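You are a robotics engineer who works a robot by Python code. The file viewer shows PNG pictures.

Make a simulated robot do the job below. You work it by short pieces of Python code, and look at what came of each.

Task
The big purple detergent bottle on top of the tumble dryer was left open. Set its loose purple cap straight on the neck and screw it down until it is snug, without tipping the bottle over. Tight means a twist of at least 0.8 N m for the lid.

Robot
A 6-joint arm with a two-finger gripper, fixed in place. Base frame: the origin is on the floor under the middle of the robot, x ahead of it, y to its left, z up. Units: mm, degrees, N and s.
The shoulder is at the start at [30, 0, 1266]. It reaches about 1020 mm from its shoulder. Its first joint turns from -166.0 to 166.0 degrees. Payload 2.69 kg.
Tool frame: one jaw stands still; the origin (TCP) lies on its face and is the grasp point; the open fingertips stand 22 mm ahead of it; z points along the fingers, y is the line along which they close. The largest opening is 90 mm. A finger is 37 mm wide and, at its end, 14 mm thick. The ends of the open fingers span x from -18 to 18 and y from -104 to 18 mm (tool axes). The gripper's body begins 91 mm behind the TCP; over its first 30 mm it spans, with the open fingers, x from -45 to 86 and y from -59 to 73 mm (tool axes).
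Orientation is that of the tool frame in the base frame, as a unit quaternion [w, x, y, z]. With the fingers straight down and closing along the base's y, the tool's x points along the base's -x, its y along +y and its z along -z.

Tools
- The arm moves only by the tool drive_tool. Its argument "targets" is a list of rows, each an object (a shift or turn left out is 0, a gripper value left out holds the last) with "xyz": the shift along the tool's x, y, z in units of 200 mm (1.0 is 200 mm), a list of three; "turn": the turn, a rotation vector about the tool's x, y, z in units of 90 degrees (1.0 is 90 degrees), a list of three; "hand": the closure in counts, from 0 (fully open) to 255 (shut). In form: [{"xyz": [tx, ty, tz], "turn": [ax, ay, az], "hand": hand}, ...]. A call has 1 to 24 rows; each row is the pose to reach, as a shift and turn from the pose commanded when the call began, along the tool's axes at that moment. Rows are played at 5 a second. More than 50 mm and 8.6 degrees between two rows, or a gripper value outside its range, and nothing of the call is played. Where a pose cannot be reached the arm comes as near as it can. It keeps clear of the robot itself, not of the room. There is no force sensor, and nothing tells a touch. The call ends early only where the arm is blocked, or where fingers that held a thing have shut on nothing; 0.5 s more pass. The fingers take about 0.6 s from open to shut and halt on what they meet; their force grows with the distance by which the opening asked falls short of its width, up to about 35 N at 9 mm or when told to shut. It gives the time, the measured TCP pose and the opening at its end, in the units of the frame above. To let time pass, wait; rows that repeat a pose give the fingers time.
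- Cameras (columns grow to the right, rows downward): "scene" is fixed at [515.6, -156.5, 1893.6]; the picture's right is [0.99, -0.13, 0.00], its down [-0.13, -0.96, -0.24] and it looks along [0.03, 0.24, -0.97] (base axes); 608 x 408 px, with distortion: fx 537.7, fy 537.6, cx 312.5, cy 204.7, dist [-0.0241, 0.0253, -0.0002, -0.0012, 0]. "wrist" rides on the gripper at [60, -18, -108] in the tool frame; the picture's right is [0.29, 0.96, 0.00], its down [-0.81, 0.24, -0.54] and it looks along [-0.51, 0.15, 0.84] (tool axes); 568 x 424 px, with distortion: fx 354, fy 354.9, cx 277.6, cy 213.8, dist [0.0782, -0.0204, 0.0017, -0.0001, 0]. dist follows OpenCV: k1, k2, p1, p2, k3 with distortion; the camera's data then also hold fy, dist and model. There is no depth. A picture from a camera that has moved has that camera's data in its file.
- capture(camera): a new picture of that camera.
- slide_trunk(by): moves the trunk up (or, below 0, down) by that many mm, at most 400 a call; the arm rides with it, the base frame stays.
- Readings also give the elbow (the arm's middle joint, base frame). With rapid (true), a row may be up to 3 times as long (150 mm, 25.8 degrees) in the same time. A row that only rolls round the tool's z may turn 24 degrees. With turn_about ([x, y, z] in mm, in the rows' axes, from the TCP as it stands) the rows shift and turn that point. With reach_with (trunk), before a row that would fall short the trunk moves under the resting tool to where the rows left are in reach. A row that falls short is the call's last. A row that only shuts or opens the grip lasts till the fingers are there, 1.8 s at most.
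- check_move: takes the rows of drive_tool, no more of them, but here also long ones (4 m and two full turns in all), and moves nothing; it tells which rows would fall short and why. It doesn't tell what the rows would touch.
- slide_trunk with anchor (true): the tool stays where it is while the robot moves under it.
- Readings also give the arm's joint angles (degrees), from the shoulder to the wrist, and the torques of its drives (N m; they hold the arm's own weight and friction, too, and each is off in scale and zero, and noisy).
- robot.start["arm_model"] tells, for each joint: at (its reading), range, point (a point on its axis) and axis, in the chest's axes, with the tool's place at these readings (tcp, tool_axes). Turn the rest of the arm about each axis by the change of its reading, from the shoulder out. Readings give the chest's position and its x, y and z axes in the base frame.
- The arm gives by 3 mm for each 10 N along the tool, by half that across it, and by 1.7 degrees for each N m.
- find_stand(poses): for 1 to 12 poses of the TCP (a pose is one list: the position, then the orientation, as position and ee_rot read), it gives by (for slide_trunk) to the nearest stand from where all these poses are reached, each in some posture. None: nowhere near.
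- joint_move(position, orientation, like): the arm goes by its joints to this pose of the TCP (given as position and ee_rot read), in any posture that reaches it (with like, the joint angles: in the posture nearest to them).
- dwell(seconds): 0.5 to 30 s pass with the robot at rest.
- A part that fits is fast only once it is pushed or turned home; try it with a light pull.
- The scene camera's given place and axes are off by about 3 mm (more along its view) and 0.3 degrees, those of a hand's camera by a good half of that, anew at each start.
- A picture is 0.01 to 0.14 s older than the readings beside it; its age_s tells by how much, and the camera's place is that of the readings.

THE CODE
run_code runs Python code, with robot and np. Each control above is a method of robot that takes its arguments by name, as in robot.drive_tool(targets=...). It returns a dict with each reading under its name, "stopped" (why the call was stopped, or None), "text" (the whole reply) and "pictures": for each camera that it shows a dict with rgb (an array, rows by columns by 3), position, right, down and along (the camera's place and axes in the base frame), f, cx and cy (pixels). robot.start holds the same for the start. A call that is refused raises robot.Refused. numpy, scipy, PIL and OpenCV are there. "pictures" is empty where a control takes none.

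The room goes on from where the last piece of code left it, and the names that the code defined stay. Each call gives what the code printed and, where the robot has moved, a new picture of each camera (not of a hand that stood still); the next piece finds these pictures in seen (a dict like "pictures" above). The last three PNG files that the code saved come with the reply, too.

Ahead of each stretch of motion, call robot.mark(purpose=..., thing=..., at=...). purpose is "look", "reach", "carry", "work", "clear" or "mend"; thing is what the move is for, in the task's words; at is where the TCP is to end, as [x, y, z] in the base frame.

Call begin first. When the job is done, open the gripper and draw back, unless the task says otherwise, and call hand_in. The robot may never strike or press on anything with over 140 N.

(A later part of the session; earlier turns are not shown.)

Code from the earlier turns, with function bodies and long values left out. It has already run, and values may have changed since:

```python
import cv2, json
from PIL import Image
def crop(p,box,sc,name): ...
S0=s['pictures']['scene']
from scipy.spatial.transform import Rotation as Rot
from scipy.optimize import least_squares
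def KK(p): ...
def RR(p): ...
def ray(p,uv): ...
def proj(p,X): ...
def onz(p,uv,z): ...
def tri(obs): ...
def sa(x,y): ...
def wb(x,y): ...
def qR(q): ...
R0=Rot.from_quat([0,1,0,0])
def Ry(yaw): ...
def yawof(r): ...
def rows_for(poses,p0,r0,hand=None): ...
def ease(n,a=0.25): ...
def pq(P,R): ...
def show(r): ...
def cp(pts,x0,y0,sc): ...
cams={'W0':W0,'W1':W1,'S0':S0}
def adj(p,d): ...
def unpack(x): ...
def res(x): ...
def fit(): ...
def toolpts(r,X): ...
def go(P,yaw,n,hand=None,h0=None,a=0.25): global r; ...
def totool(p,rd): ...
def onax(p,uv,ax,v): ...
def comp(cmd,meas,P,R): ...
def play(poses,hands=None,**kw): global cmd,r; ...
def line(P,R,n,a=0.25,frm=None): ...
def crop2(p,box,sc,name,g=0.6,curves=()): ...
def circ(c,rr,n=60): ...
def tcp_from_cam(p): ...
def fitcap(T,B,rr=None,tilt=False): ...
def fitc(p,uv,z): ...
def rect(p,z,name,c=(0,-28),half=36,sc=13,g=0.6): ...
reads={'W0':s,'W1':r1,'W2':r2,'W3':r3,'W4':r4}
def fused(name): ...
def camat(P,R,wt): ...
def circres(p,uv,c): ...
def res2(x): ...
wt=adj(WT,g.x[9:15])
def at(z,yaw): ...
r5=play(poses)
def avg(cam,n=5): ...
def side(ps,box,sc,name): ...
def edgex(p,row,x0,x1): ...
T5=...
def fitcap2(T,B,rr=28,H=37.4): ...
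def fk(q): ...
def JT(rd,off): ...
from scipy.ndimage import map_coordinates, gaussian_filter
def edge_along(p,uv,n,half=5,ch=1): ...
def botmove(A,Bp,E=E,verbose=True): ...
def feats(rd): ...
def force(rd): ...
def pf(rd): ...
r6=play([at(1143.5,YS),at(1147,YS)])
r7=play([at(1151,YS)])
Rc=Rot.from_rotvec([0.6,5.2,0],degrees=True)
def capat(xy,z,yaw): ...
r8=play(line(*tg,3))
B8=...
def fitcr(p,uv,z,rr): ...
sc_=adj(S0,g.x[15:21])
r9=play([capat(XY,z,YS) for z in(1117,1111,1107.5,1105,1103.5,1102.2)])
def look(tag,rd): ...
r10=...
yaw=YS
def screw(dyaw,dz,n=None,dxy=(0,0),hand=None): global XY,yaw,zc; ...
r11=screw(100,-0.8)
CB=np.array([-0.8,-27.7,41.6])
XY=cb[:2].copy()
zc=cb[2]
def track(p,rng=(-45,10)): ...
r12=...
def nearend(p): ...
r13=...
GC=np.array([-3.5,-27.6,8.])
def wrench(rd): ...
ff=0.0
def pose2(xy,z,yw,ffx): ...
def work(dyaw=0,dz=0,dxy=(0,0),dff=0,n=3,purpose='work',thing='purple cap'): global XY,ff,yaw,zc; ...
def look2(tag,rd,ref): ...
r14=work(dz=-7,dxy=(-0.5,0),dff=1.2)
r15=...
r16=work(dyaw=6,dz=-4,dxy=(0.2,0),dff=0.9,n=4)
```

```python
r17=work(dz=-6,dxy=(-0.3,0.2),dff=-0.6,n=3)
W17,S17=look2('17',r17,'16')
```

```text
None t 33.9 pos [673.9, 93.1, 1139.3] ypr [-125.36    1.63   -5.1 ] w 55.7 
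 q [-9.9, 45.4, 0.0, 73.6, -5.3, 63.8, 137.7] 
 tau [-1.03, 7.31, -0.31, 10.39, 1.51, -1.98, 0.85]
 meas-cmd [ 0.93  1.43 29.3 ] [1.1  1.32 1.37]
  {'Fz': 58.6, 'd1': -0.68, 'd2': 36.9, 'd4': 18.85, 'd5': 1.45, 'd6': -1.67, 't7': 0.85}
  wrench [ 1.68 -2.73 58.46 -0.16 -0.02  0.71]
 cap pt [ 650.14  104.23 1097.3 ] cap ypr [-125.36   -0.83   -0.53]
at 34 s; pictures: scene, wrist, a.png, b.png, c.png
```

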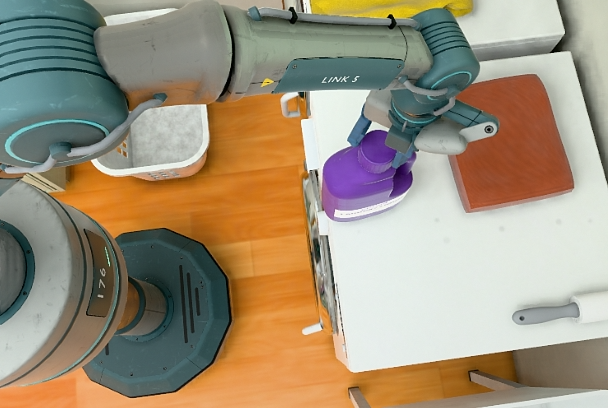

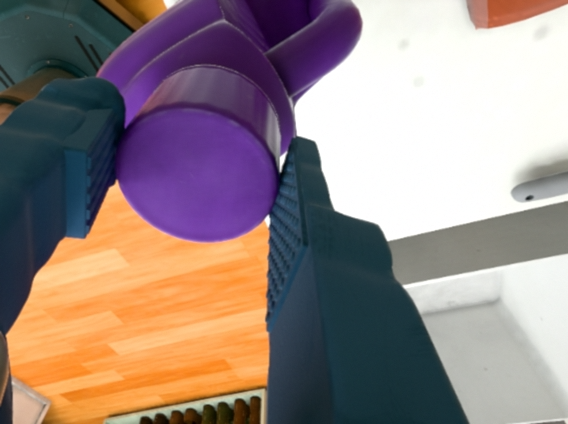

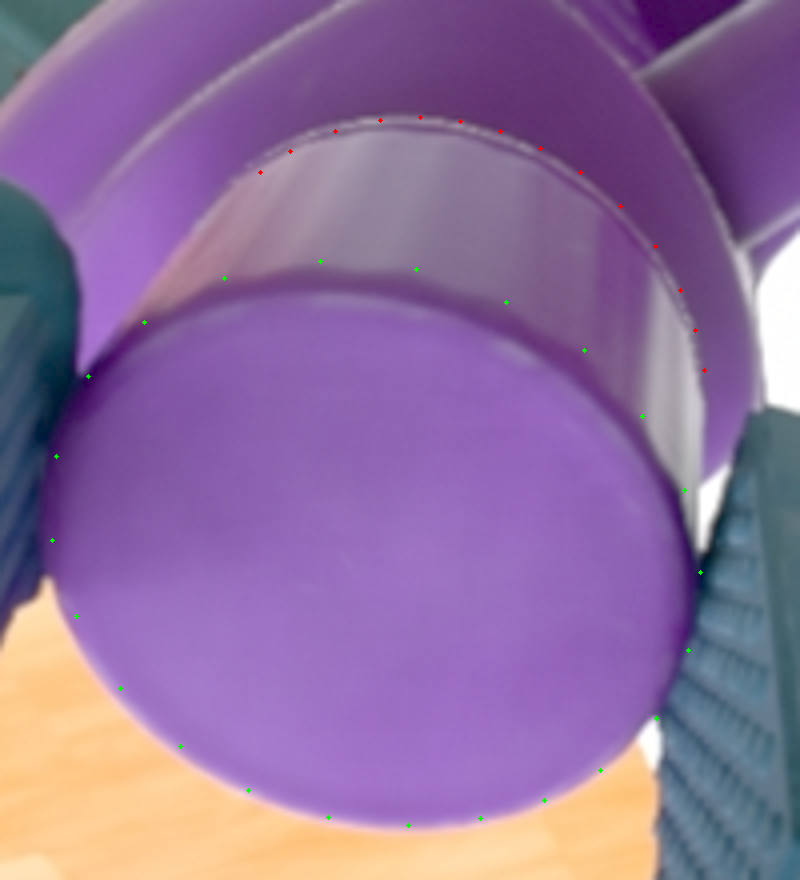

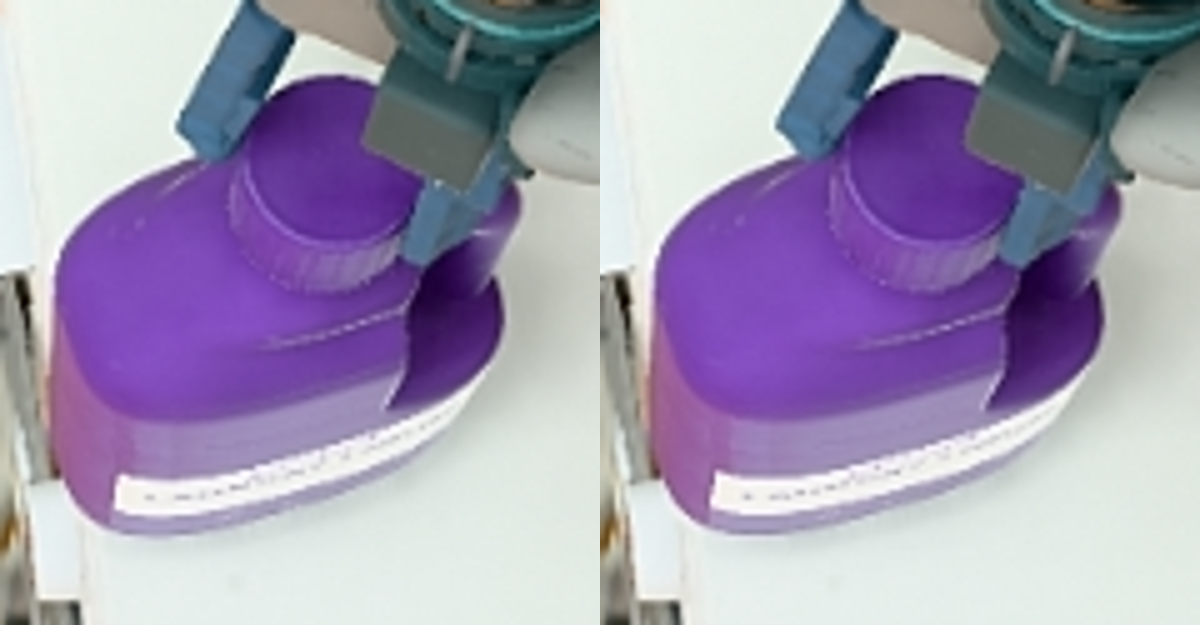

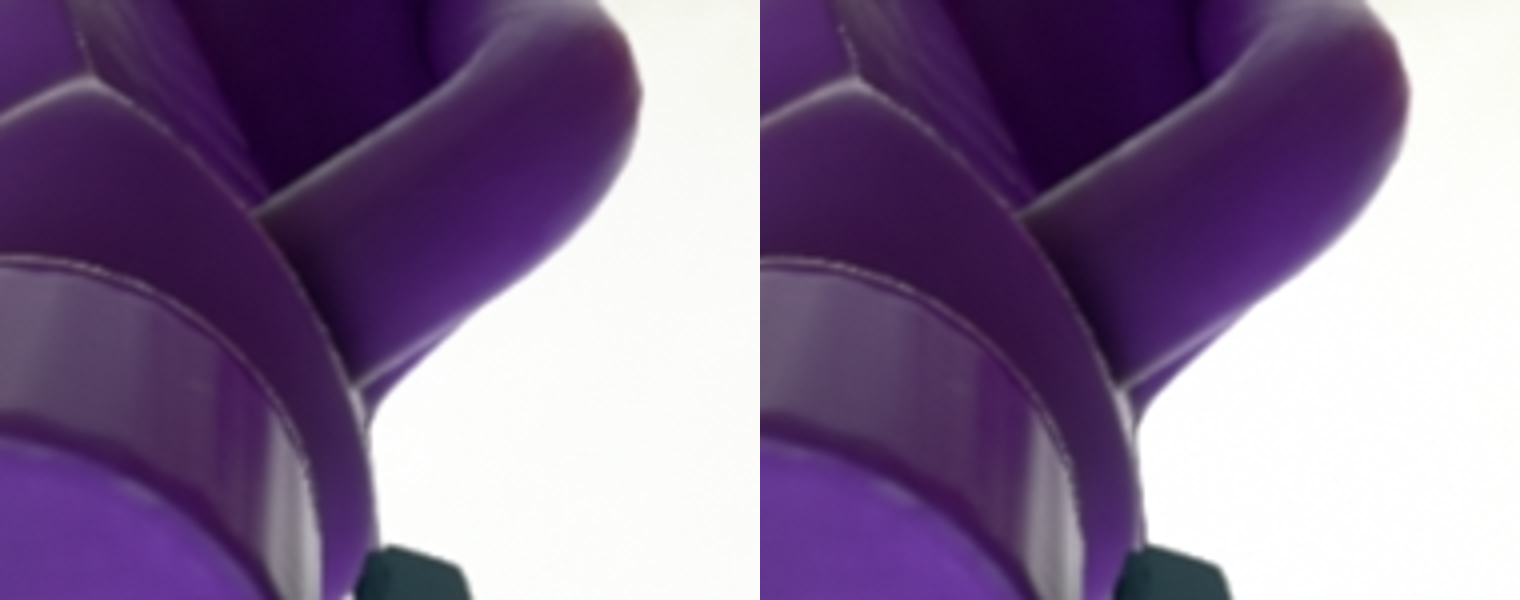

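```python
steps=[(0,-2),(0.5,-4),(2.5,-4.5),(4.5,-4.8),(6,-5)]
poses=[pose2(XY+[-0.2,0.1],zc+dz,yaw-dy,ff-0.2) for dy,dz in steps]
robot.mark(purpose='work',thing='purple cap',at=poses[-1][0].tolist())
r18=play(poses); XY=XY+[-0.2,0.1]; zc-=5; yaw-=6; ff-=0.2; pf(r18); print(wrench(r18))
W18,S18=look2('18',r18,'17')
```

```text
None t 35.3 pos [673.4, 90.4, 1134.8] ypr [-131.09    2.31   -4.33] w 56.9 
 q [-9.4, 45.7, 0.0, 73.6, -4.3, 63.9, 142.6] 
 tau [0.3, 8.61, -0.64, 10.99, 0.73, -2.01, 1.07]
 meas-cmd [ 2.04  1.13 29.9 ] [1.68 1.23 1.62]
  {'Fz': 60.7, 'd1': 0.65, 'd2': 38.27, 'd4': 19.43, 'd5': 0.67, 'd6': -1.7, 't7': 1.07}
[ 1.28 -0.7  60.55 -0.08 -0.    0.98]
 cap pt [ 650.05  104.85 1092.84] cap ypr [-131.13   -0.62   -0.01]
at 35 s; pictures: scene, wrist, a.png, b.png, c.png
```

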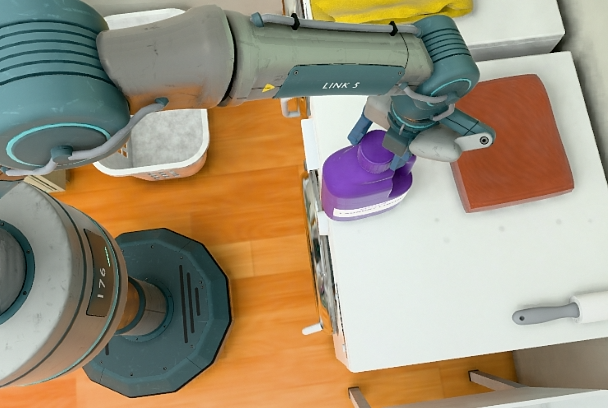

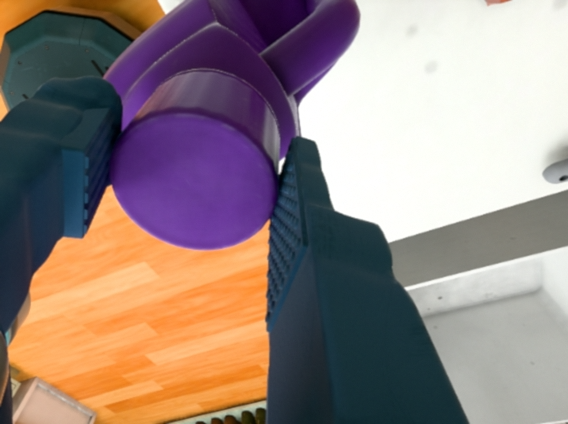

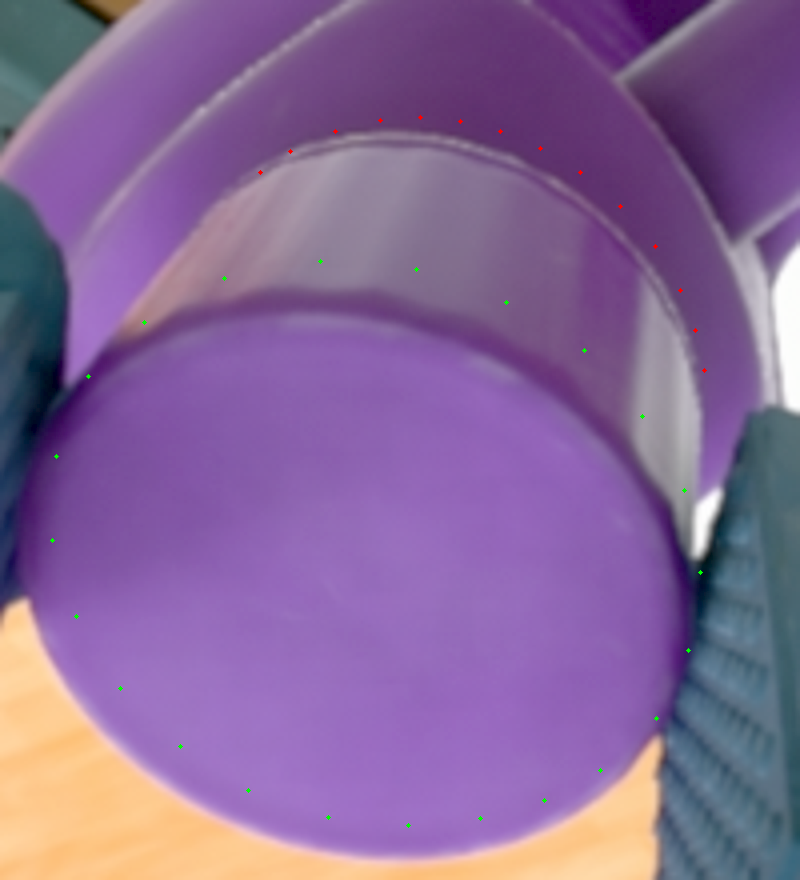

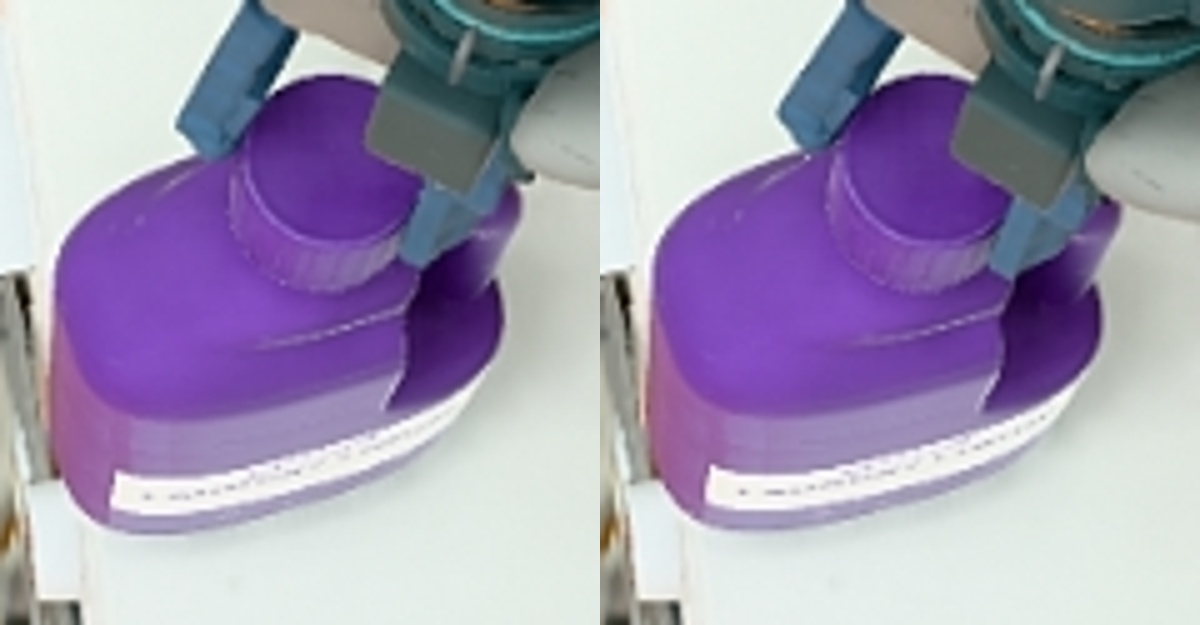

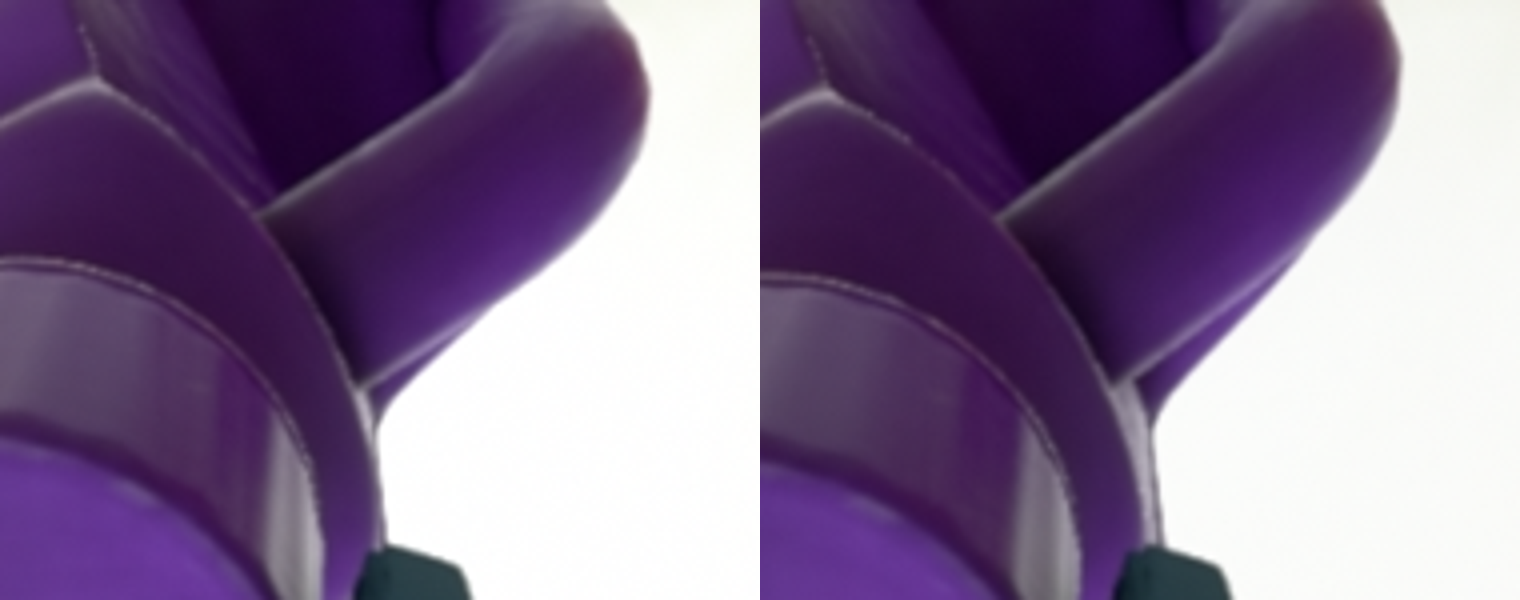

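```python
from scipy.optimize import minimize
# bottle yaw: edge points of known height in S13, followed through the later scene pictures
def c5(x,y): return np.array([312+(x+.5)/5-.5,115+(y+.5)/5-.5])
EB=[(c5(122,503),(1,.15),930),(c5(170,483),(0.1,1),955),(c5(250,468),(.3,1),955),(c5(330,443),(.35,1),955),(c5(170,524),(.1,1),885),(c5(260,505),(.3,1),885),(c5(340,477),(.4,1),885),
(c5(150,543),(0,1),855),(c5(250,525),(.3,1),855),(c5(340,495),(.4,1),855),(c5(85,520),(-.75,.66),855),(c5(57,340),(-1,0),980),(c5(75,245),(-.85,-.5),1010),(c5(120,200),(-.6,-.8),1020),(c5(504,315),(1,0),975),(c5(470,372),(.7,.7),975),(c5(180,427),(0.1,1),1010),(c5(280,405),(.3,1),1010)]
A=cams['S13']; pts=[edge_along(A,uv,n,2)[:2] for uv,n,z in EB]; J=[]
for (a,n),(_,_,z) in zip(pts,EB):
    X=onz(sc_,a,z)[0]; rel=X-[649,104,z]
    J.append([(proj(sc_,X+d)[0]-proj(sc_,X)[0])@n for d in(np.array([1,0,0]),np.array([0,1,0]),np.cross([0,0,1],rel)*np.pi/180)])
J=np.array(J); cur=[a for a,n in pts]; by={}
for t in('13','14','15','16','17','18'):
    cur=[edge_along(cams['S'+t],c,n,2)[0] for c,(a,n) in zip(cur,pts)]; y=np.array([(c-a)@n for c,(a,n) in zip(cur,pts)])
    x=least_squares(lambda x:J@x-y,[0,0,0],loss='soft_l1',f_scale=.2); by[t]=x.x[2]; print(t,x.x,round(np.std(x.fun),2),'hand yaw',yawof(reads['W'+t])[0].round(2))
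# rib phase of the cap in the hand
strips=[]
for t in('12','13','14','15','16','17','18'):
    P_,R_=fused('W'+t); c=camat(P_,R_,wt); w=cams['W'+t]
    off={'18':(-3.5,4)}.get(t,(0,0)); ctr=np.array([205,150.])
    e=np.array([edge_along(w,u+off,(u-ctr),3,ch=1)[0] for u in B8[2:-2]])
    zb=1096.5; xy,err=fitcr(c,e,zb,28.2)
    az=np.radians(np.arange(10,125,.1)) if t!='12' else np.radians(np.arange(10,125,.1)+35.4)
    zz=np.arange(1092,1142,.4); AZ,ZZ=np.meshgrid(az,zz)
    uv=proj(c,np.c_[xy[0]+28.2*np.cos(AZ.ravel()),xy[1]+28.2*np.sin(AZ.ravel()),ZZ.ravel()]).reshape(*AZ.shape,2).astype(np.float32)
    im=cv2.remap(w['rgb'],uv[...,0],uv[...,1],cv2.INTER_CUBIC)[...,1].astype(float); im=np.clip((im-np.percentile(im,2))/(np.percentile(im,90)-np.percentile(im,2)),0,1)
    strips.append(im*255); print(t,xy,err)
Image.fromarray(np.vstack(strips).astype(np.uint8)).save('a.png')
strips=[]
for t in('12','13','14','15','16','17','18'):
    az=np.radians(np.arange(200,315,.1)); zz=np.arange(1092,1142,.4); AZ,ZZ=np.meshgrid(az,zz)
    uv=proj(sc_,np.c_[649+28.2*np.cos(AZ.ravel()),104+28.2*np.sin(AZ.ravel()),ZZ.ravel()]).reshape(*AZ.shape,2).astype(np.float32)
    im=cv2.remap(cams['S'+t]['rgb'],uv[...,0],uv[...,1],cv2.INTER_CUBIC)[...,1].astype(float); strips.append(np.clip((im-40)*3,0,255))
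Image.fromarray(np.vstack(strips).astype(np.uint8)).save('b.png')
```

```text
13 [0. 0. 0.] 0.0 hand yaw -114.35
14 [-0.18 -0.05 -0.17] 0.04 hand yaw -114.52
15 [-0.27  0.02 -0.39] 0.08 hand yaw -119.47
16 [-0.35  0.63 -2.76] 0.2 hand yaw -125.37
17 [-0.57  0.83 -3.56] 0.2 hand yaw -125.36
18 [-0.79  1.24 -5.16] 0.32 hand yaw -131.09
12 [649.29 103.79] 0.31
13 [649.86 104.08] 0.3
14 [650.11 103.97] 0.49
15 [650.1  104.73] 0.28
16 [649.76 104.91] 0.3
17 [649.59 104.91] 0.41
18 [649.71 105.13] 0.29
at 35 s; pictures: a.png, b.png
```

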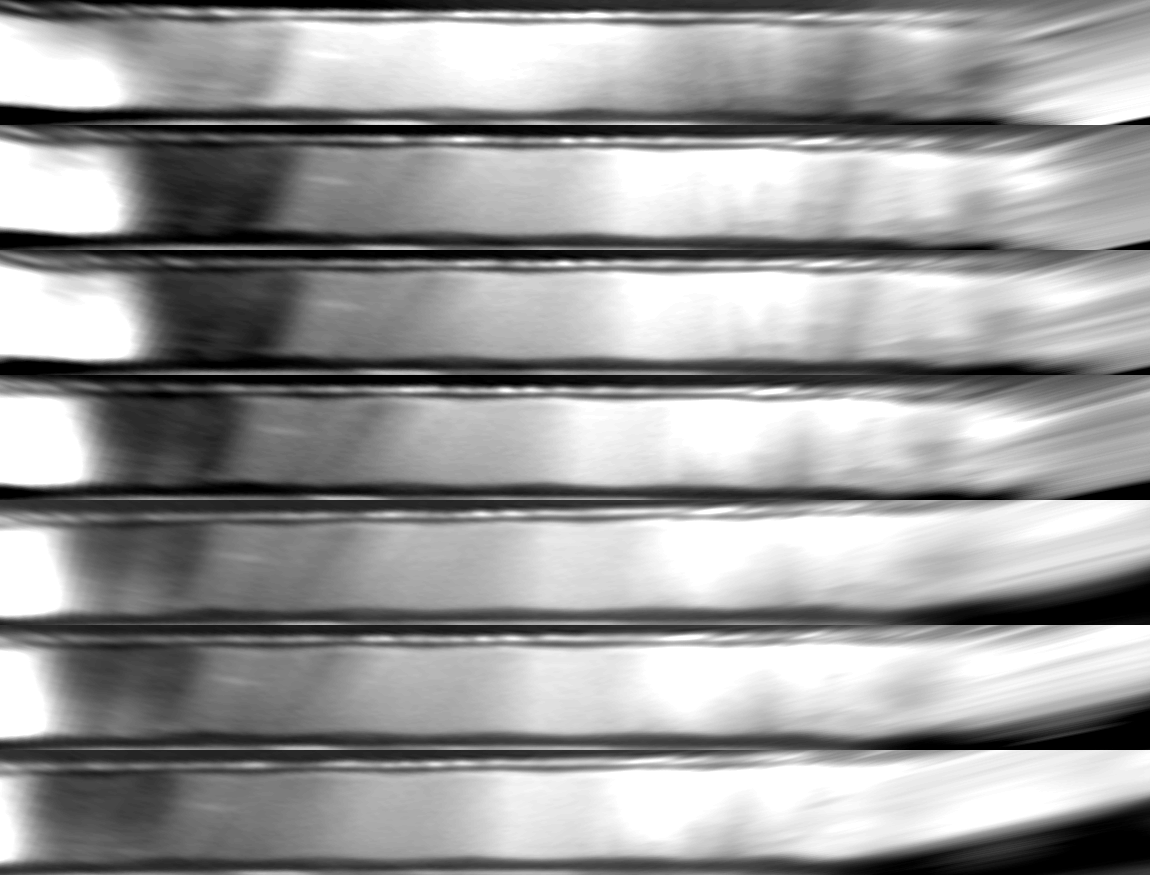

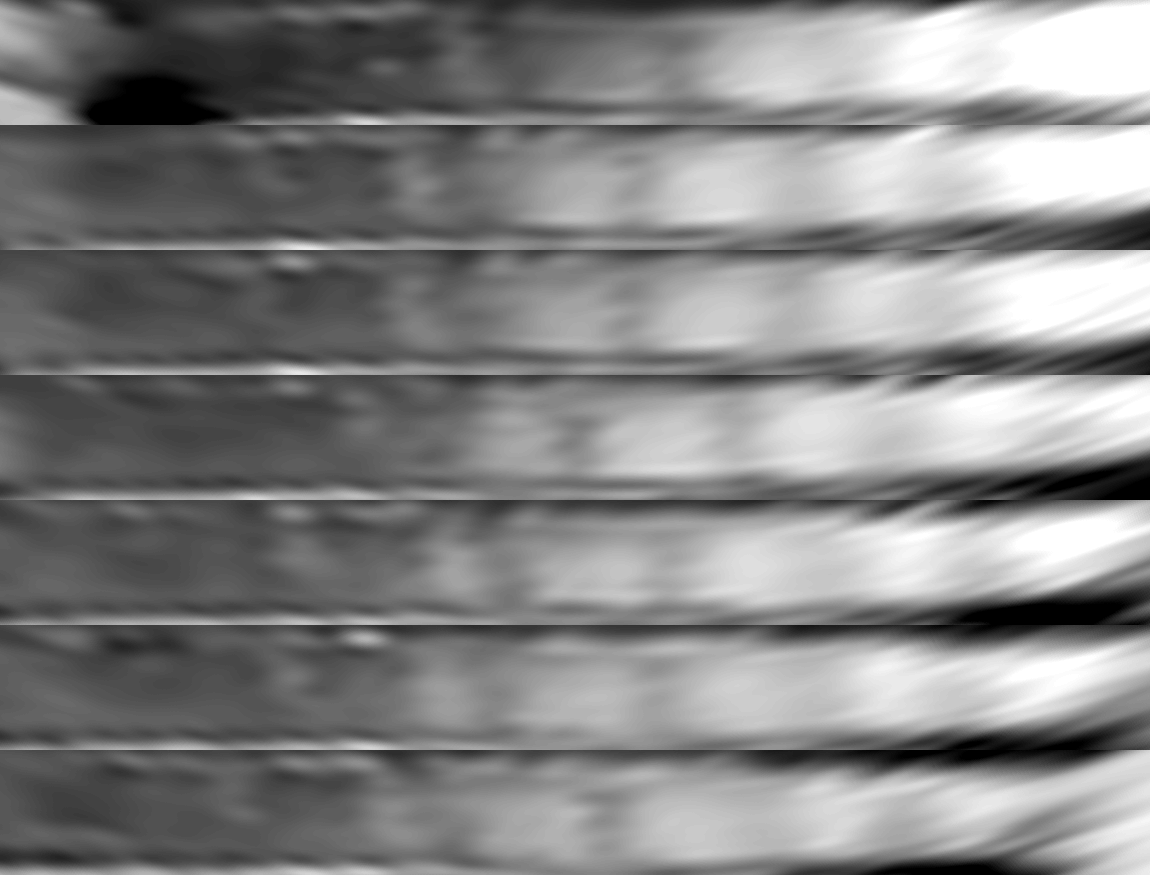

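```python
cams['W18']=avg('wrist',8)
def colgrad(w):
    a=w['rgb'].astype(float); a=255*(a/255)**0.6
    return [gaussian_filter(a[...,k],0.6) for k in range(3)]
strips=[];out={}
for t in('12','13','14','15','16','17','18'):
    P_,R_=fused('W'+t); c=camat(P_,R_,wt); w=cams['W'+t]; ch=colgrad(w)
    zt=1136.; xy=np.array([649.3,104.]); rr=28.
    v=c['position'][:2]-xy; a0=np.arctan2(v[1],v[0])
    for it in range(3):
        az=a0+np.radians(np.r_[np.arange(-45,46,3),np.arange(100,261,3)]); rs=np.arange(rr-2+it*.5,rr+2-it*.5,.05); AZ,RS=np.meshgrid(az,rs)
        uv=proj(c,np.c_[xy[0]+(RS*np.cos(AZ)).ravel(),xy[1]+(RS*np.sin(AZ)).ravel(),np.full(AZ.size,zt)])
        im=np.array([map_coordinates(k,[uv[:,1],uv[:,0]],order=3).reshape(AZ.shape) for k in ch])
        gr=np.gradient(im[1]-im[2]*.7,axis=0); rb=rs[gr.argmax(0)]
        X=xy+np.c_[rb*np.cos(az),rb*np.sin(az)]
        q=least_squares(lambda x:np.linalg.norm(X-x[:2],axis=1)-x[2],[*xy,rr],loss='cauchy',f_scale=.25); xy=q.x[:2]; rr=q.x[2]
    hy=yawof(reads['W'+t])[0]
    az=np.radians(hy+180+np.arange(-65,50,.1)); rs=np.arange(rr+2,rr-3,-.04); AZ,RS=np.meshgrid(az,rs)
    uv=proj(c,np.c_[xy[0]+(RS*np.cos(AZ)).ravel(),xy[1]+(RS*np.sin(AZ)).ravel(),np.full(AZ.size,zt)])
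    im=map_coordinates(ch[1],[uv[:,1],uv[:,0]],order=3).reshape(AZ.shape)
    gr=-np.gradient(im,axis=0)[20:80]; rb=rs[20:80][gr.argmax(0)]
    k=slice(180,930); A_=np.c_[np.cos(24*az[k]),np.sin(24*az[k]),np.vander(az[k]-az[k].mean(),4)]; co=np.linalg.lstsq(A_,rb[k],rcond=None)[0]
    ph=np.degrees(np.arctan2(co[1],co[0]))/24
    out[t]=(ph-hy)%15
    print(t,xy,round(rr,2),'amp',np.hypot(*co[:2]).round(2),'rib-hand',out[t].round(2),'rel. to bottle',None if t=='12' else round(-(hy+114.35+out[t]-out['13']-by[t]),2))
    strips.append(np.clip((im-np.percentile(im,2))/(np.percentile(im,95)-np.percentile(im,2)),0,1)*255)
Image.fromarray(np.vstack(strips).astype(np.uint8)).save('a.png')
```

```text
12 [649.79 103.69] 28.18 amp 0.23 rib-hand 4.84 rel. to bottle None
13 [650.23 103.77] 28.15 amp 0.27 rib-hand 5.41 rel. to bottle 0.0
14 [650.31 104.14] 28.0 amp 0.24 rib-hand 5.62 rel. to bottle -0.22
15 [650.3  104.46] 28.17 amp 0.25 rib-hand 5.46 rel. to bottle 4.67
16 [649.02 105.19] 28.28 amp 0.23 rib-hand 4.95 rel. to bottle 8.71
17 [649.44 105.1 ] 28.12 amp 0.24 rib-hand 5.17 rel. to bottle 7.68
18 [649.39 105.68] 28.07 amp 0.24 rib-hand 7.13 rel. to bottle 9.85
at 35 s; pictures: a.png
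```

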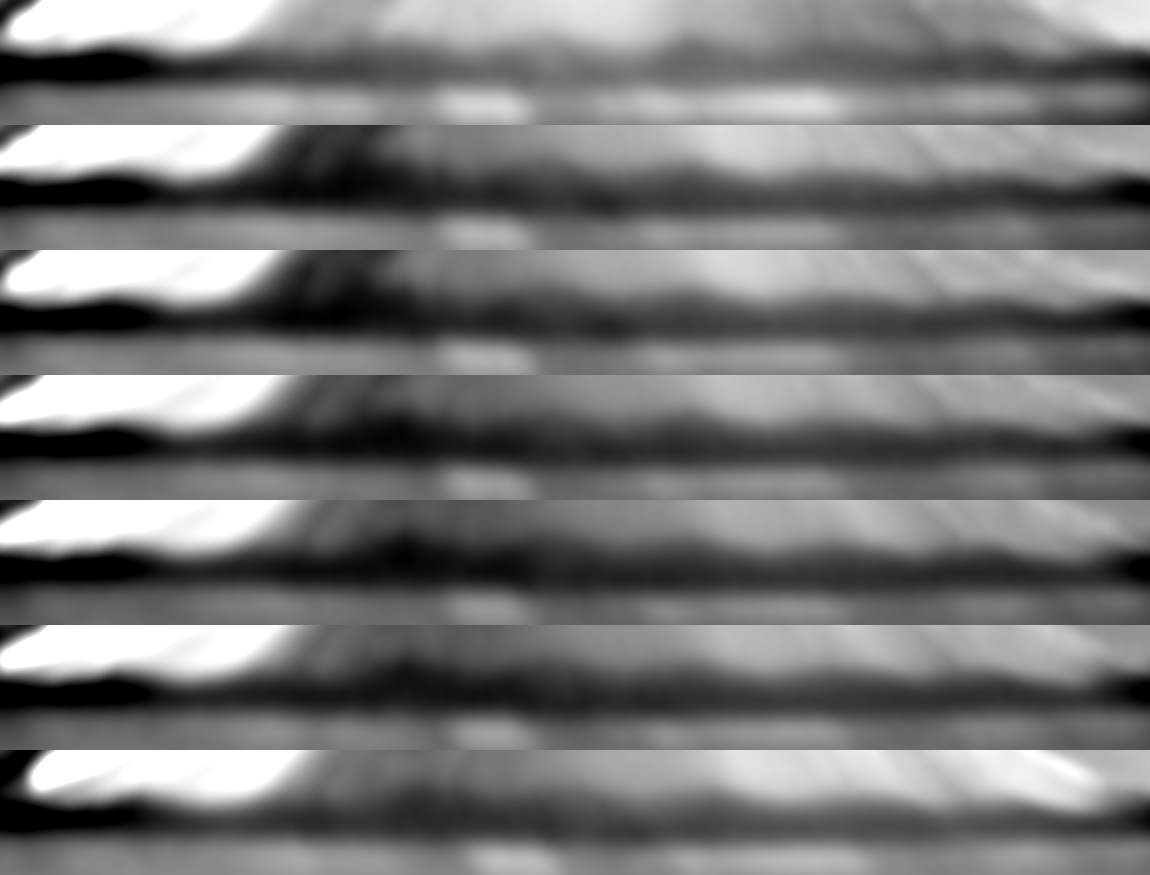

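```python
steps=[(0,-3),(0.3,-6),(1,-9),(2.5,-11),(4,-12),(5.5,-12.5)]
poses=[pose2(XY,zc+dz,yaw-dy,ff+0.3*(i+1)/6) for i,(dy,dz) in enumerate(steps)]
robot.mark(purpose='work',thing='purple cap',at=(poses[-1][0]+[0,0,30]).tolist())
r19=play(poses); zc-=12.5; yaw-=5.5; ff+=0.3; pf(r19); print(wrench(r19))
W19,S19=look2('19',r19,'18')
```

```text
stopped in row 4: the arm was blocked; the commanded pose is now the measured one t 36.4 pos [681.5, 91.5, 1133.1] ypr [-131.82    2.38   -3.95] w 56.9 
 q [-9.2, 45.4, 0.0, 73.8, -3.9, 63.6, 143.0] 
 tau [-0.44, -26.15, -0.59, -5.01, 0.47, 0.85, -0.01]
 meas-cmd [11.69  4.3  40.56] [2.3  1.34 6.37]
  {'Fz': 6.6, 'd1': -0.09, 'd2': 3.43, 'd4': 3.44, 'd5': 0.41, 'd6': 1.16, 't7': -0.01}
[ 5.4   0.02  4.28 -0.12 -0.02  0.12]
 cap pt [ 657.57  106.25 1091.58] cap ypr [-131.92   -0.69    0.3 ]
at 37 s; pictures: scene, wrist, a.png, b.png, c.png
```

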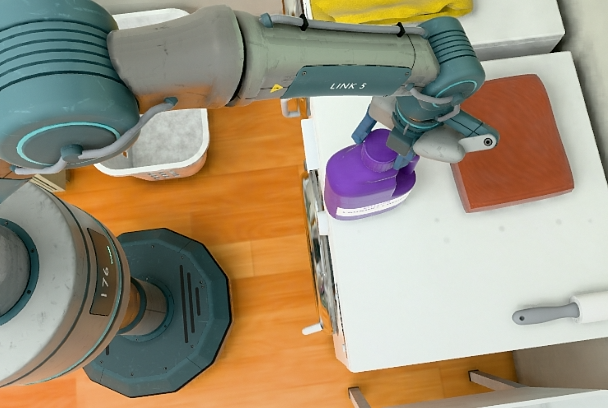

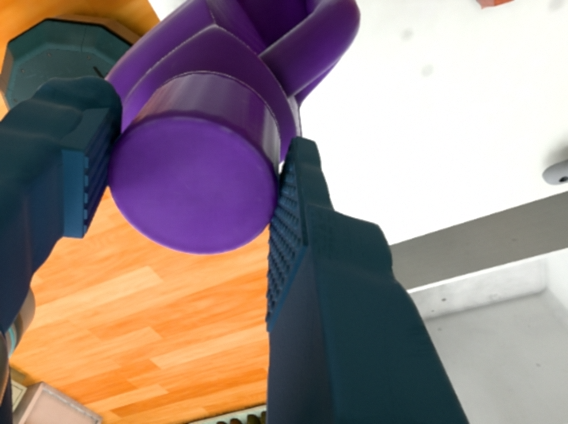

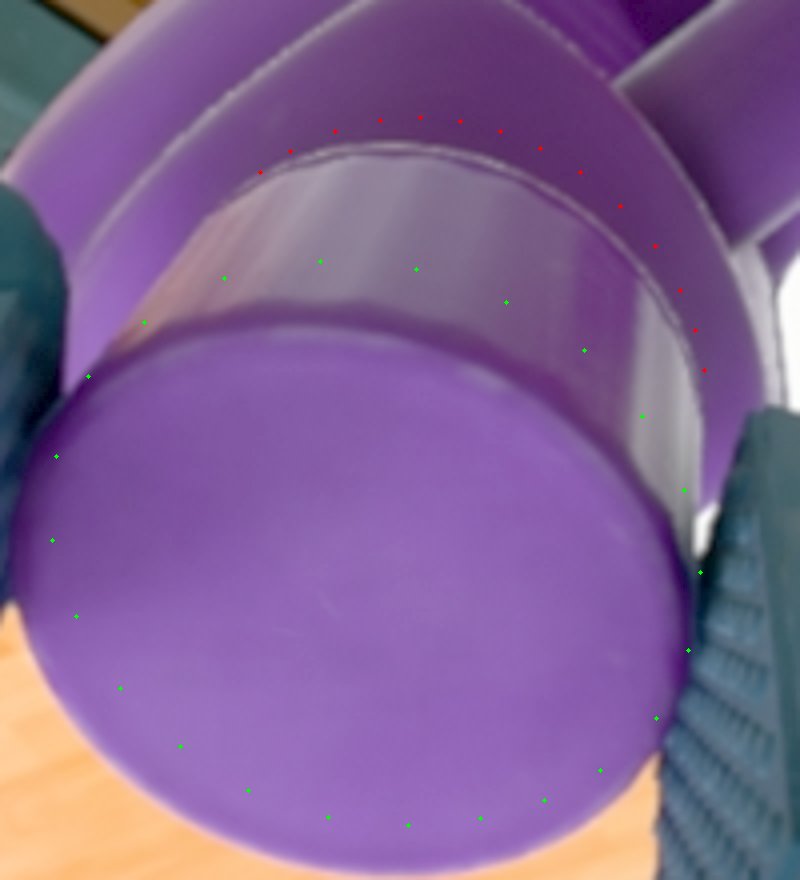

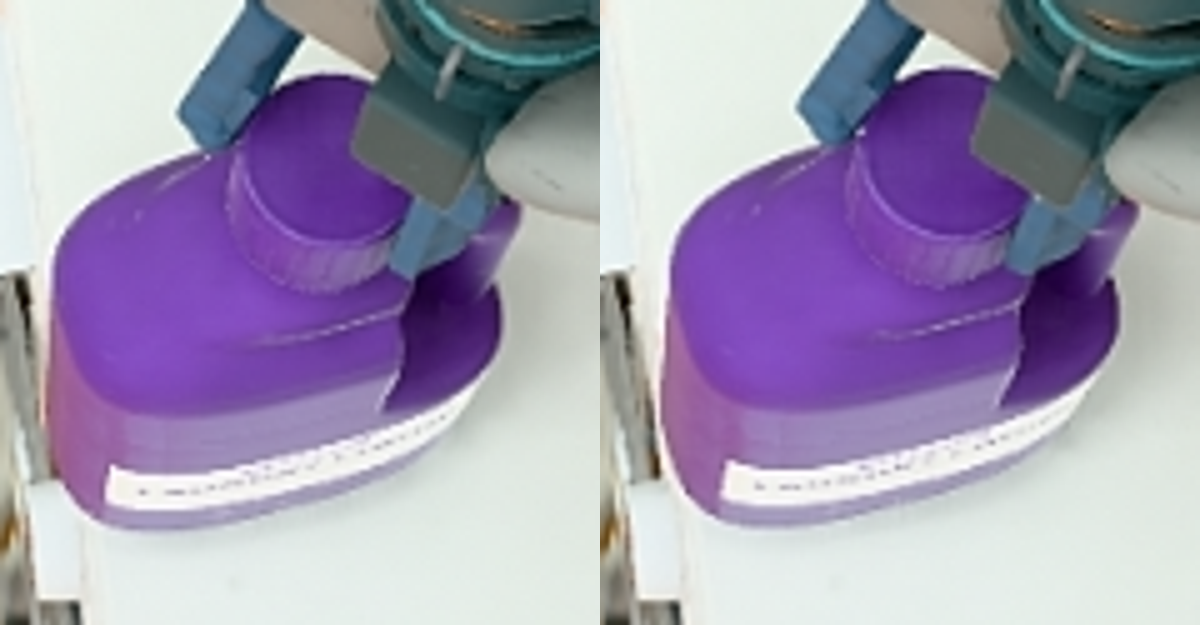

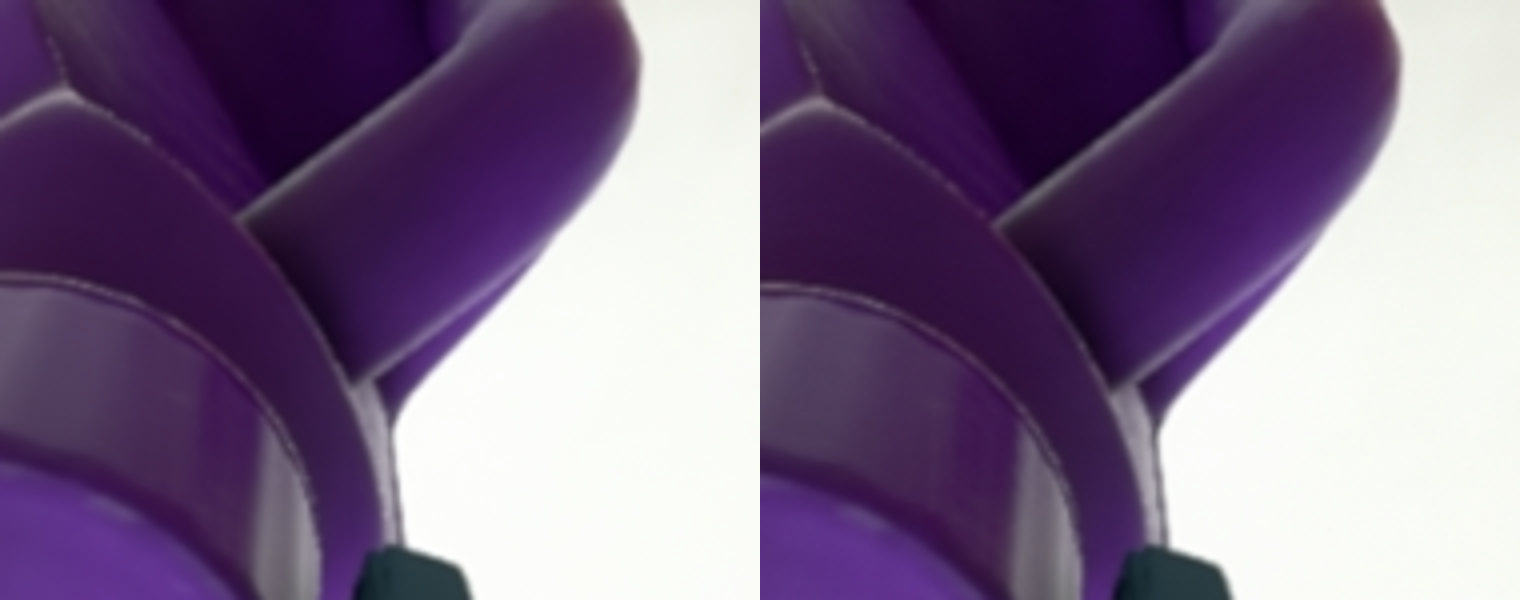

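```python
cmd=fused('W19')
C=np.array([657.0,106.5,1120.]); P0,Rr=cmd
def about(d,th):
    Rz=Rot.from_euler('z',th,degrees=True); return (C+Rz.apply(P0-C)+np.array(d,float),Rz*Rr)
poses=[about([0.5,0,3],0),about([0.8,0,5],1.5)]+[about([0.8,0,5.5],a) for a in(6,13,20,27,34,39,42)]
robot.mark(purpose='mend',thing='purple detergent bottle',at=poses[-1][0].tolist())
r20=play(poses); pf(r20); print(wrench(r20))
W20,S20=look2('20',r20,'19')
side([S0,S20],(312,115,432,245),5,'b.png')
```

```text
None t 38.8 pos [681.6, 111.5, 1133.3] ypr [-89.95  -0.81  -4.7 ] w 56.9 
 q [-11.4, 44.3, 0.0, 75.9, -5.5, 59.7, 104.2] 
 tau [0.11, -36.32, -1.27, -11.73, -0.38, -0.33, -0.07]
 meas-cmd [-3.82  0.69 -5.62] [-0.19  0.1   0.02]
  {'Fz': -11.2, 'd1': 0.46, 'd2': -7.16, 'd4': -3.36, 'd5': -0.44, 'd6': -0.02, 't7': -0.07}
[ -0.52   0.83 -10.61   0.02   0.08   0.01]
 cap pt [ 655.24  107.65 1091.51] cap ypr [-89.92  -0.22   0.53]
at 39 s; pictures: scene, wrist, a.png, c.png, b.png
```

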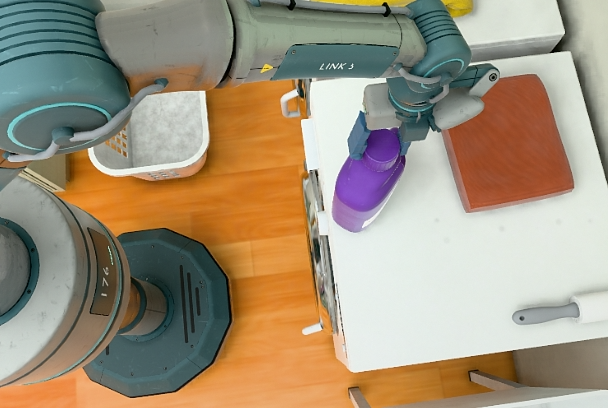

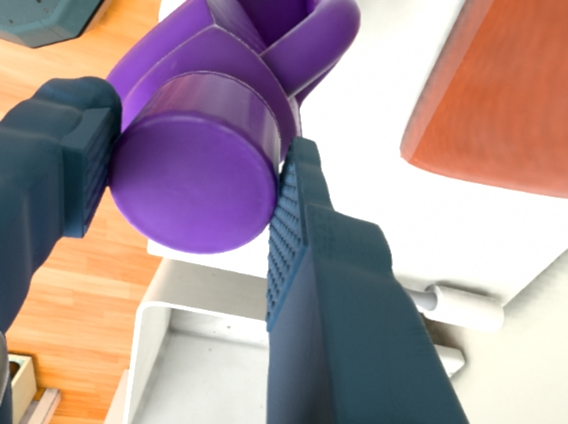

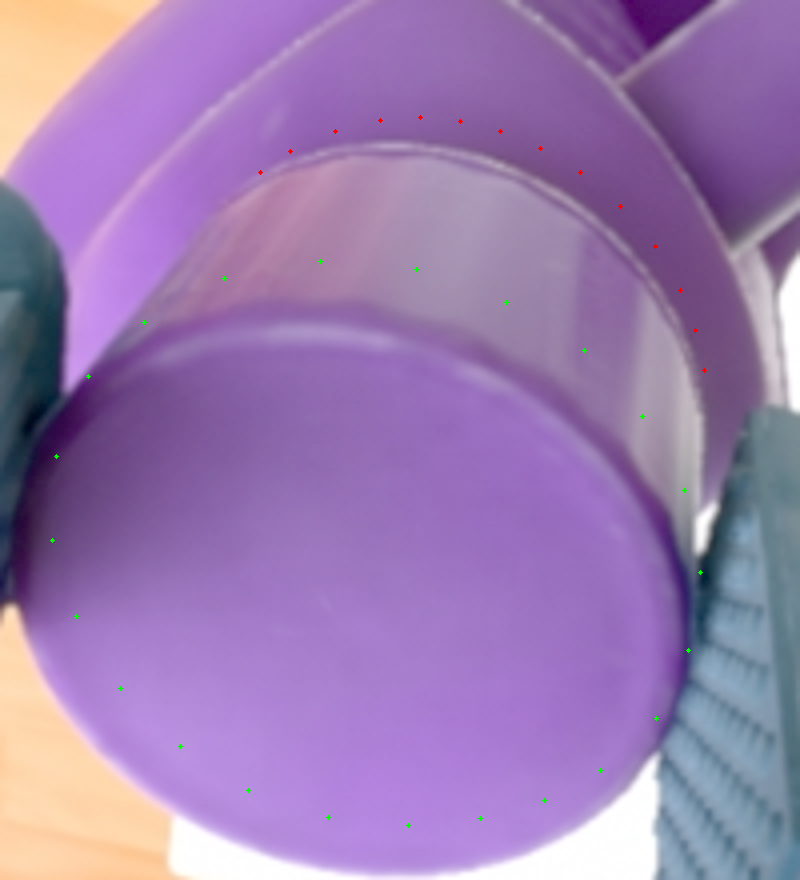

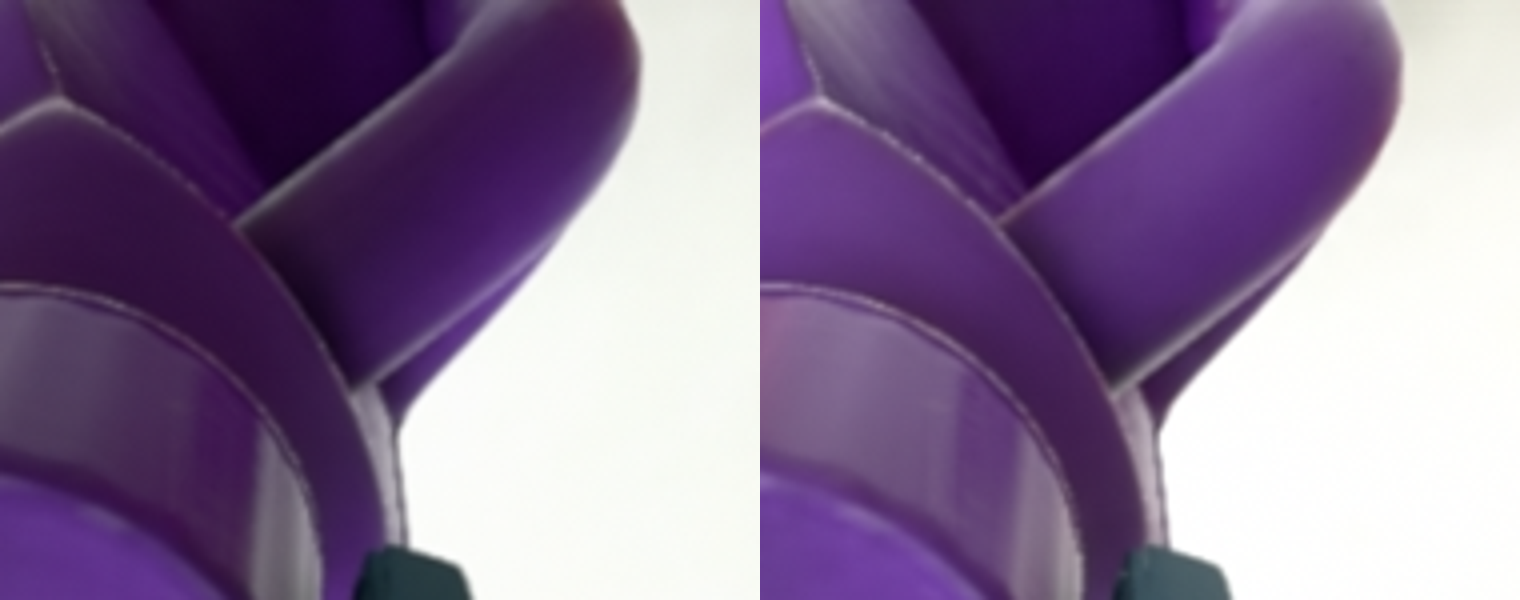

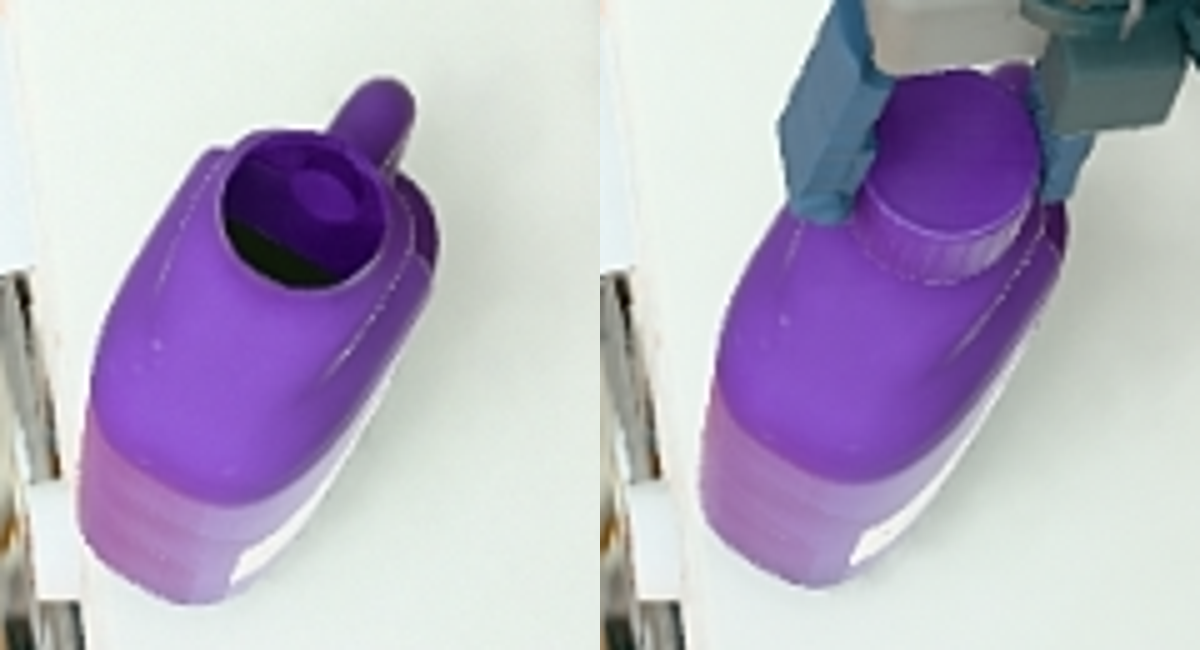

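```python
P0,Rr=cmd; Pa=P0+[-2,0,-5]; ty=Rr.apply([0,1,0])
poses=[(P0+[-1,0,-2.5],Rr),(Pa,Rr),(Pa,Rr),(Pa+ty*5+[0,0,1],Rr),(Pa+ty*8+[0,0,12],Rr),(Pa+ty*9+[0,0,38],Rr),(Pa+ty*9+[-4,2,72],Rr),(Pa+ty*9+[-16,8,106],Rr),(Pa+ty*9+[-32,16,132],Rr),(Pa+ty*9+[-40,20,142],Rr)]
robot.mark(purpose='clear',thing='purple cap',at=poses[-1][0].tolist())
r21=play(poses,[None,None,60,30,0,0,0,0,0,0]); pf(r21)
W21=avg('wrist',3);S21=avg('scene',3)
side([S0,S21],(312,115,432,245),5,'b.png'); crop2(W21,(100,0,380,220),4,'a.png')
```

```text
None t 41.4 pos [649.7, 128.9, 1274.3] ypr [-89.79  -0.82  -4.7 ] w 89.7 
 q [-13.6, 33.8, 0.0, 72.6, -4.9, 73.8, 104.9] 
 tau [-0.22, -27.44, -0.97, -9.18, 0.02, -0.15, -0.14]
 meas-cmd [-2.72 -1.93 -1.77] [-0.19  0.11  0.18]
  {'Fz': -1.1, 'd1': 0.13, 'd2': -0.9, 'd4': 0.06, 'd5': -0.04, 'd6': 0.16, 't7': -0.14}
at 41 s; pictures: scene, wrist, b.png, a.png
```

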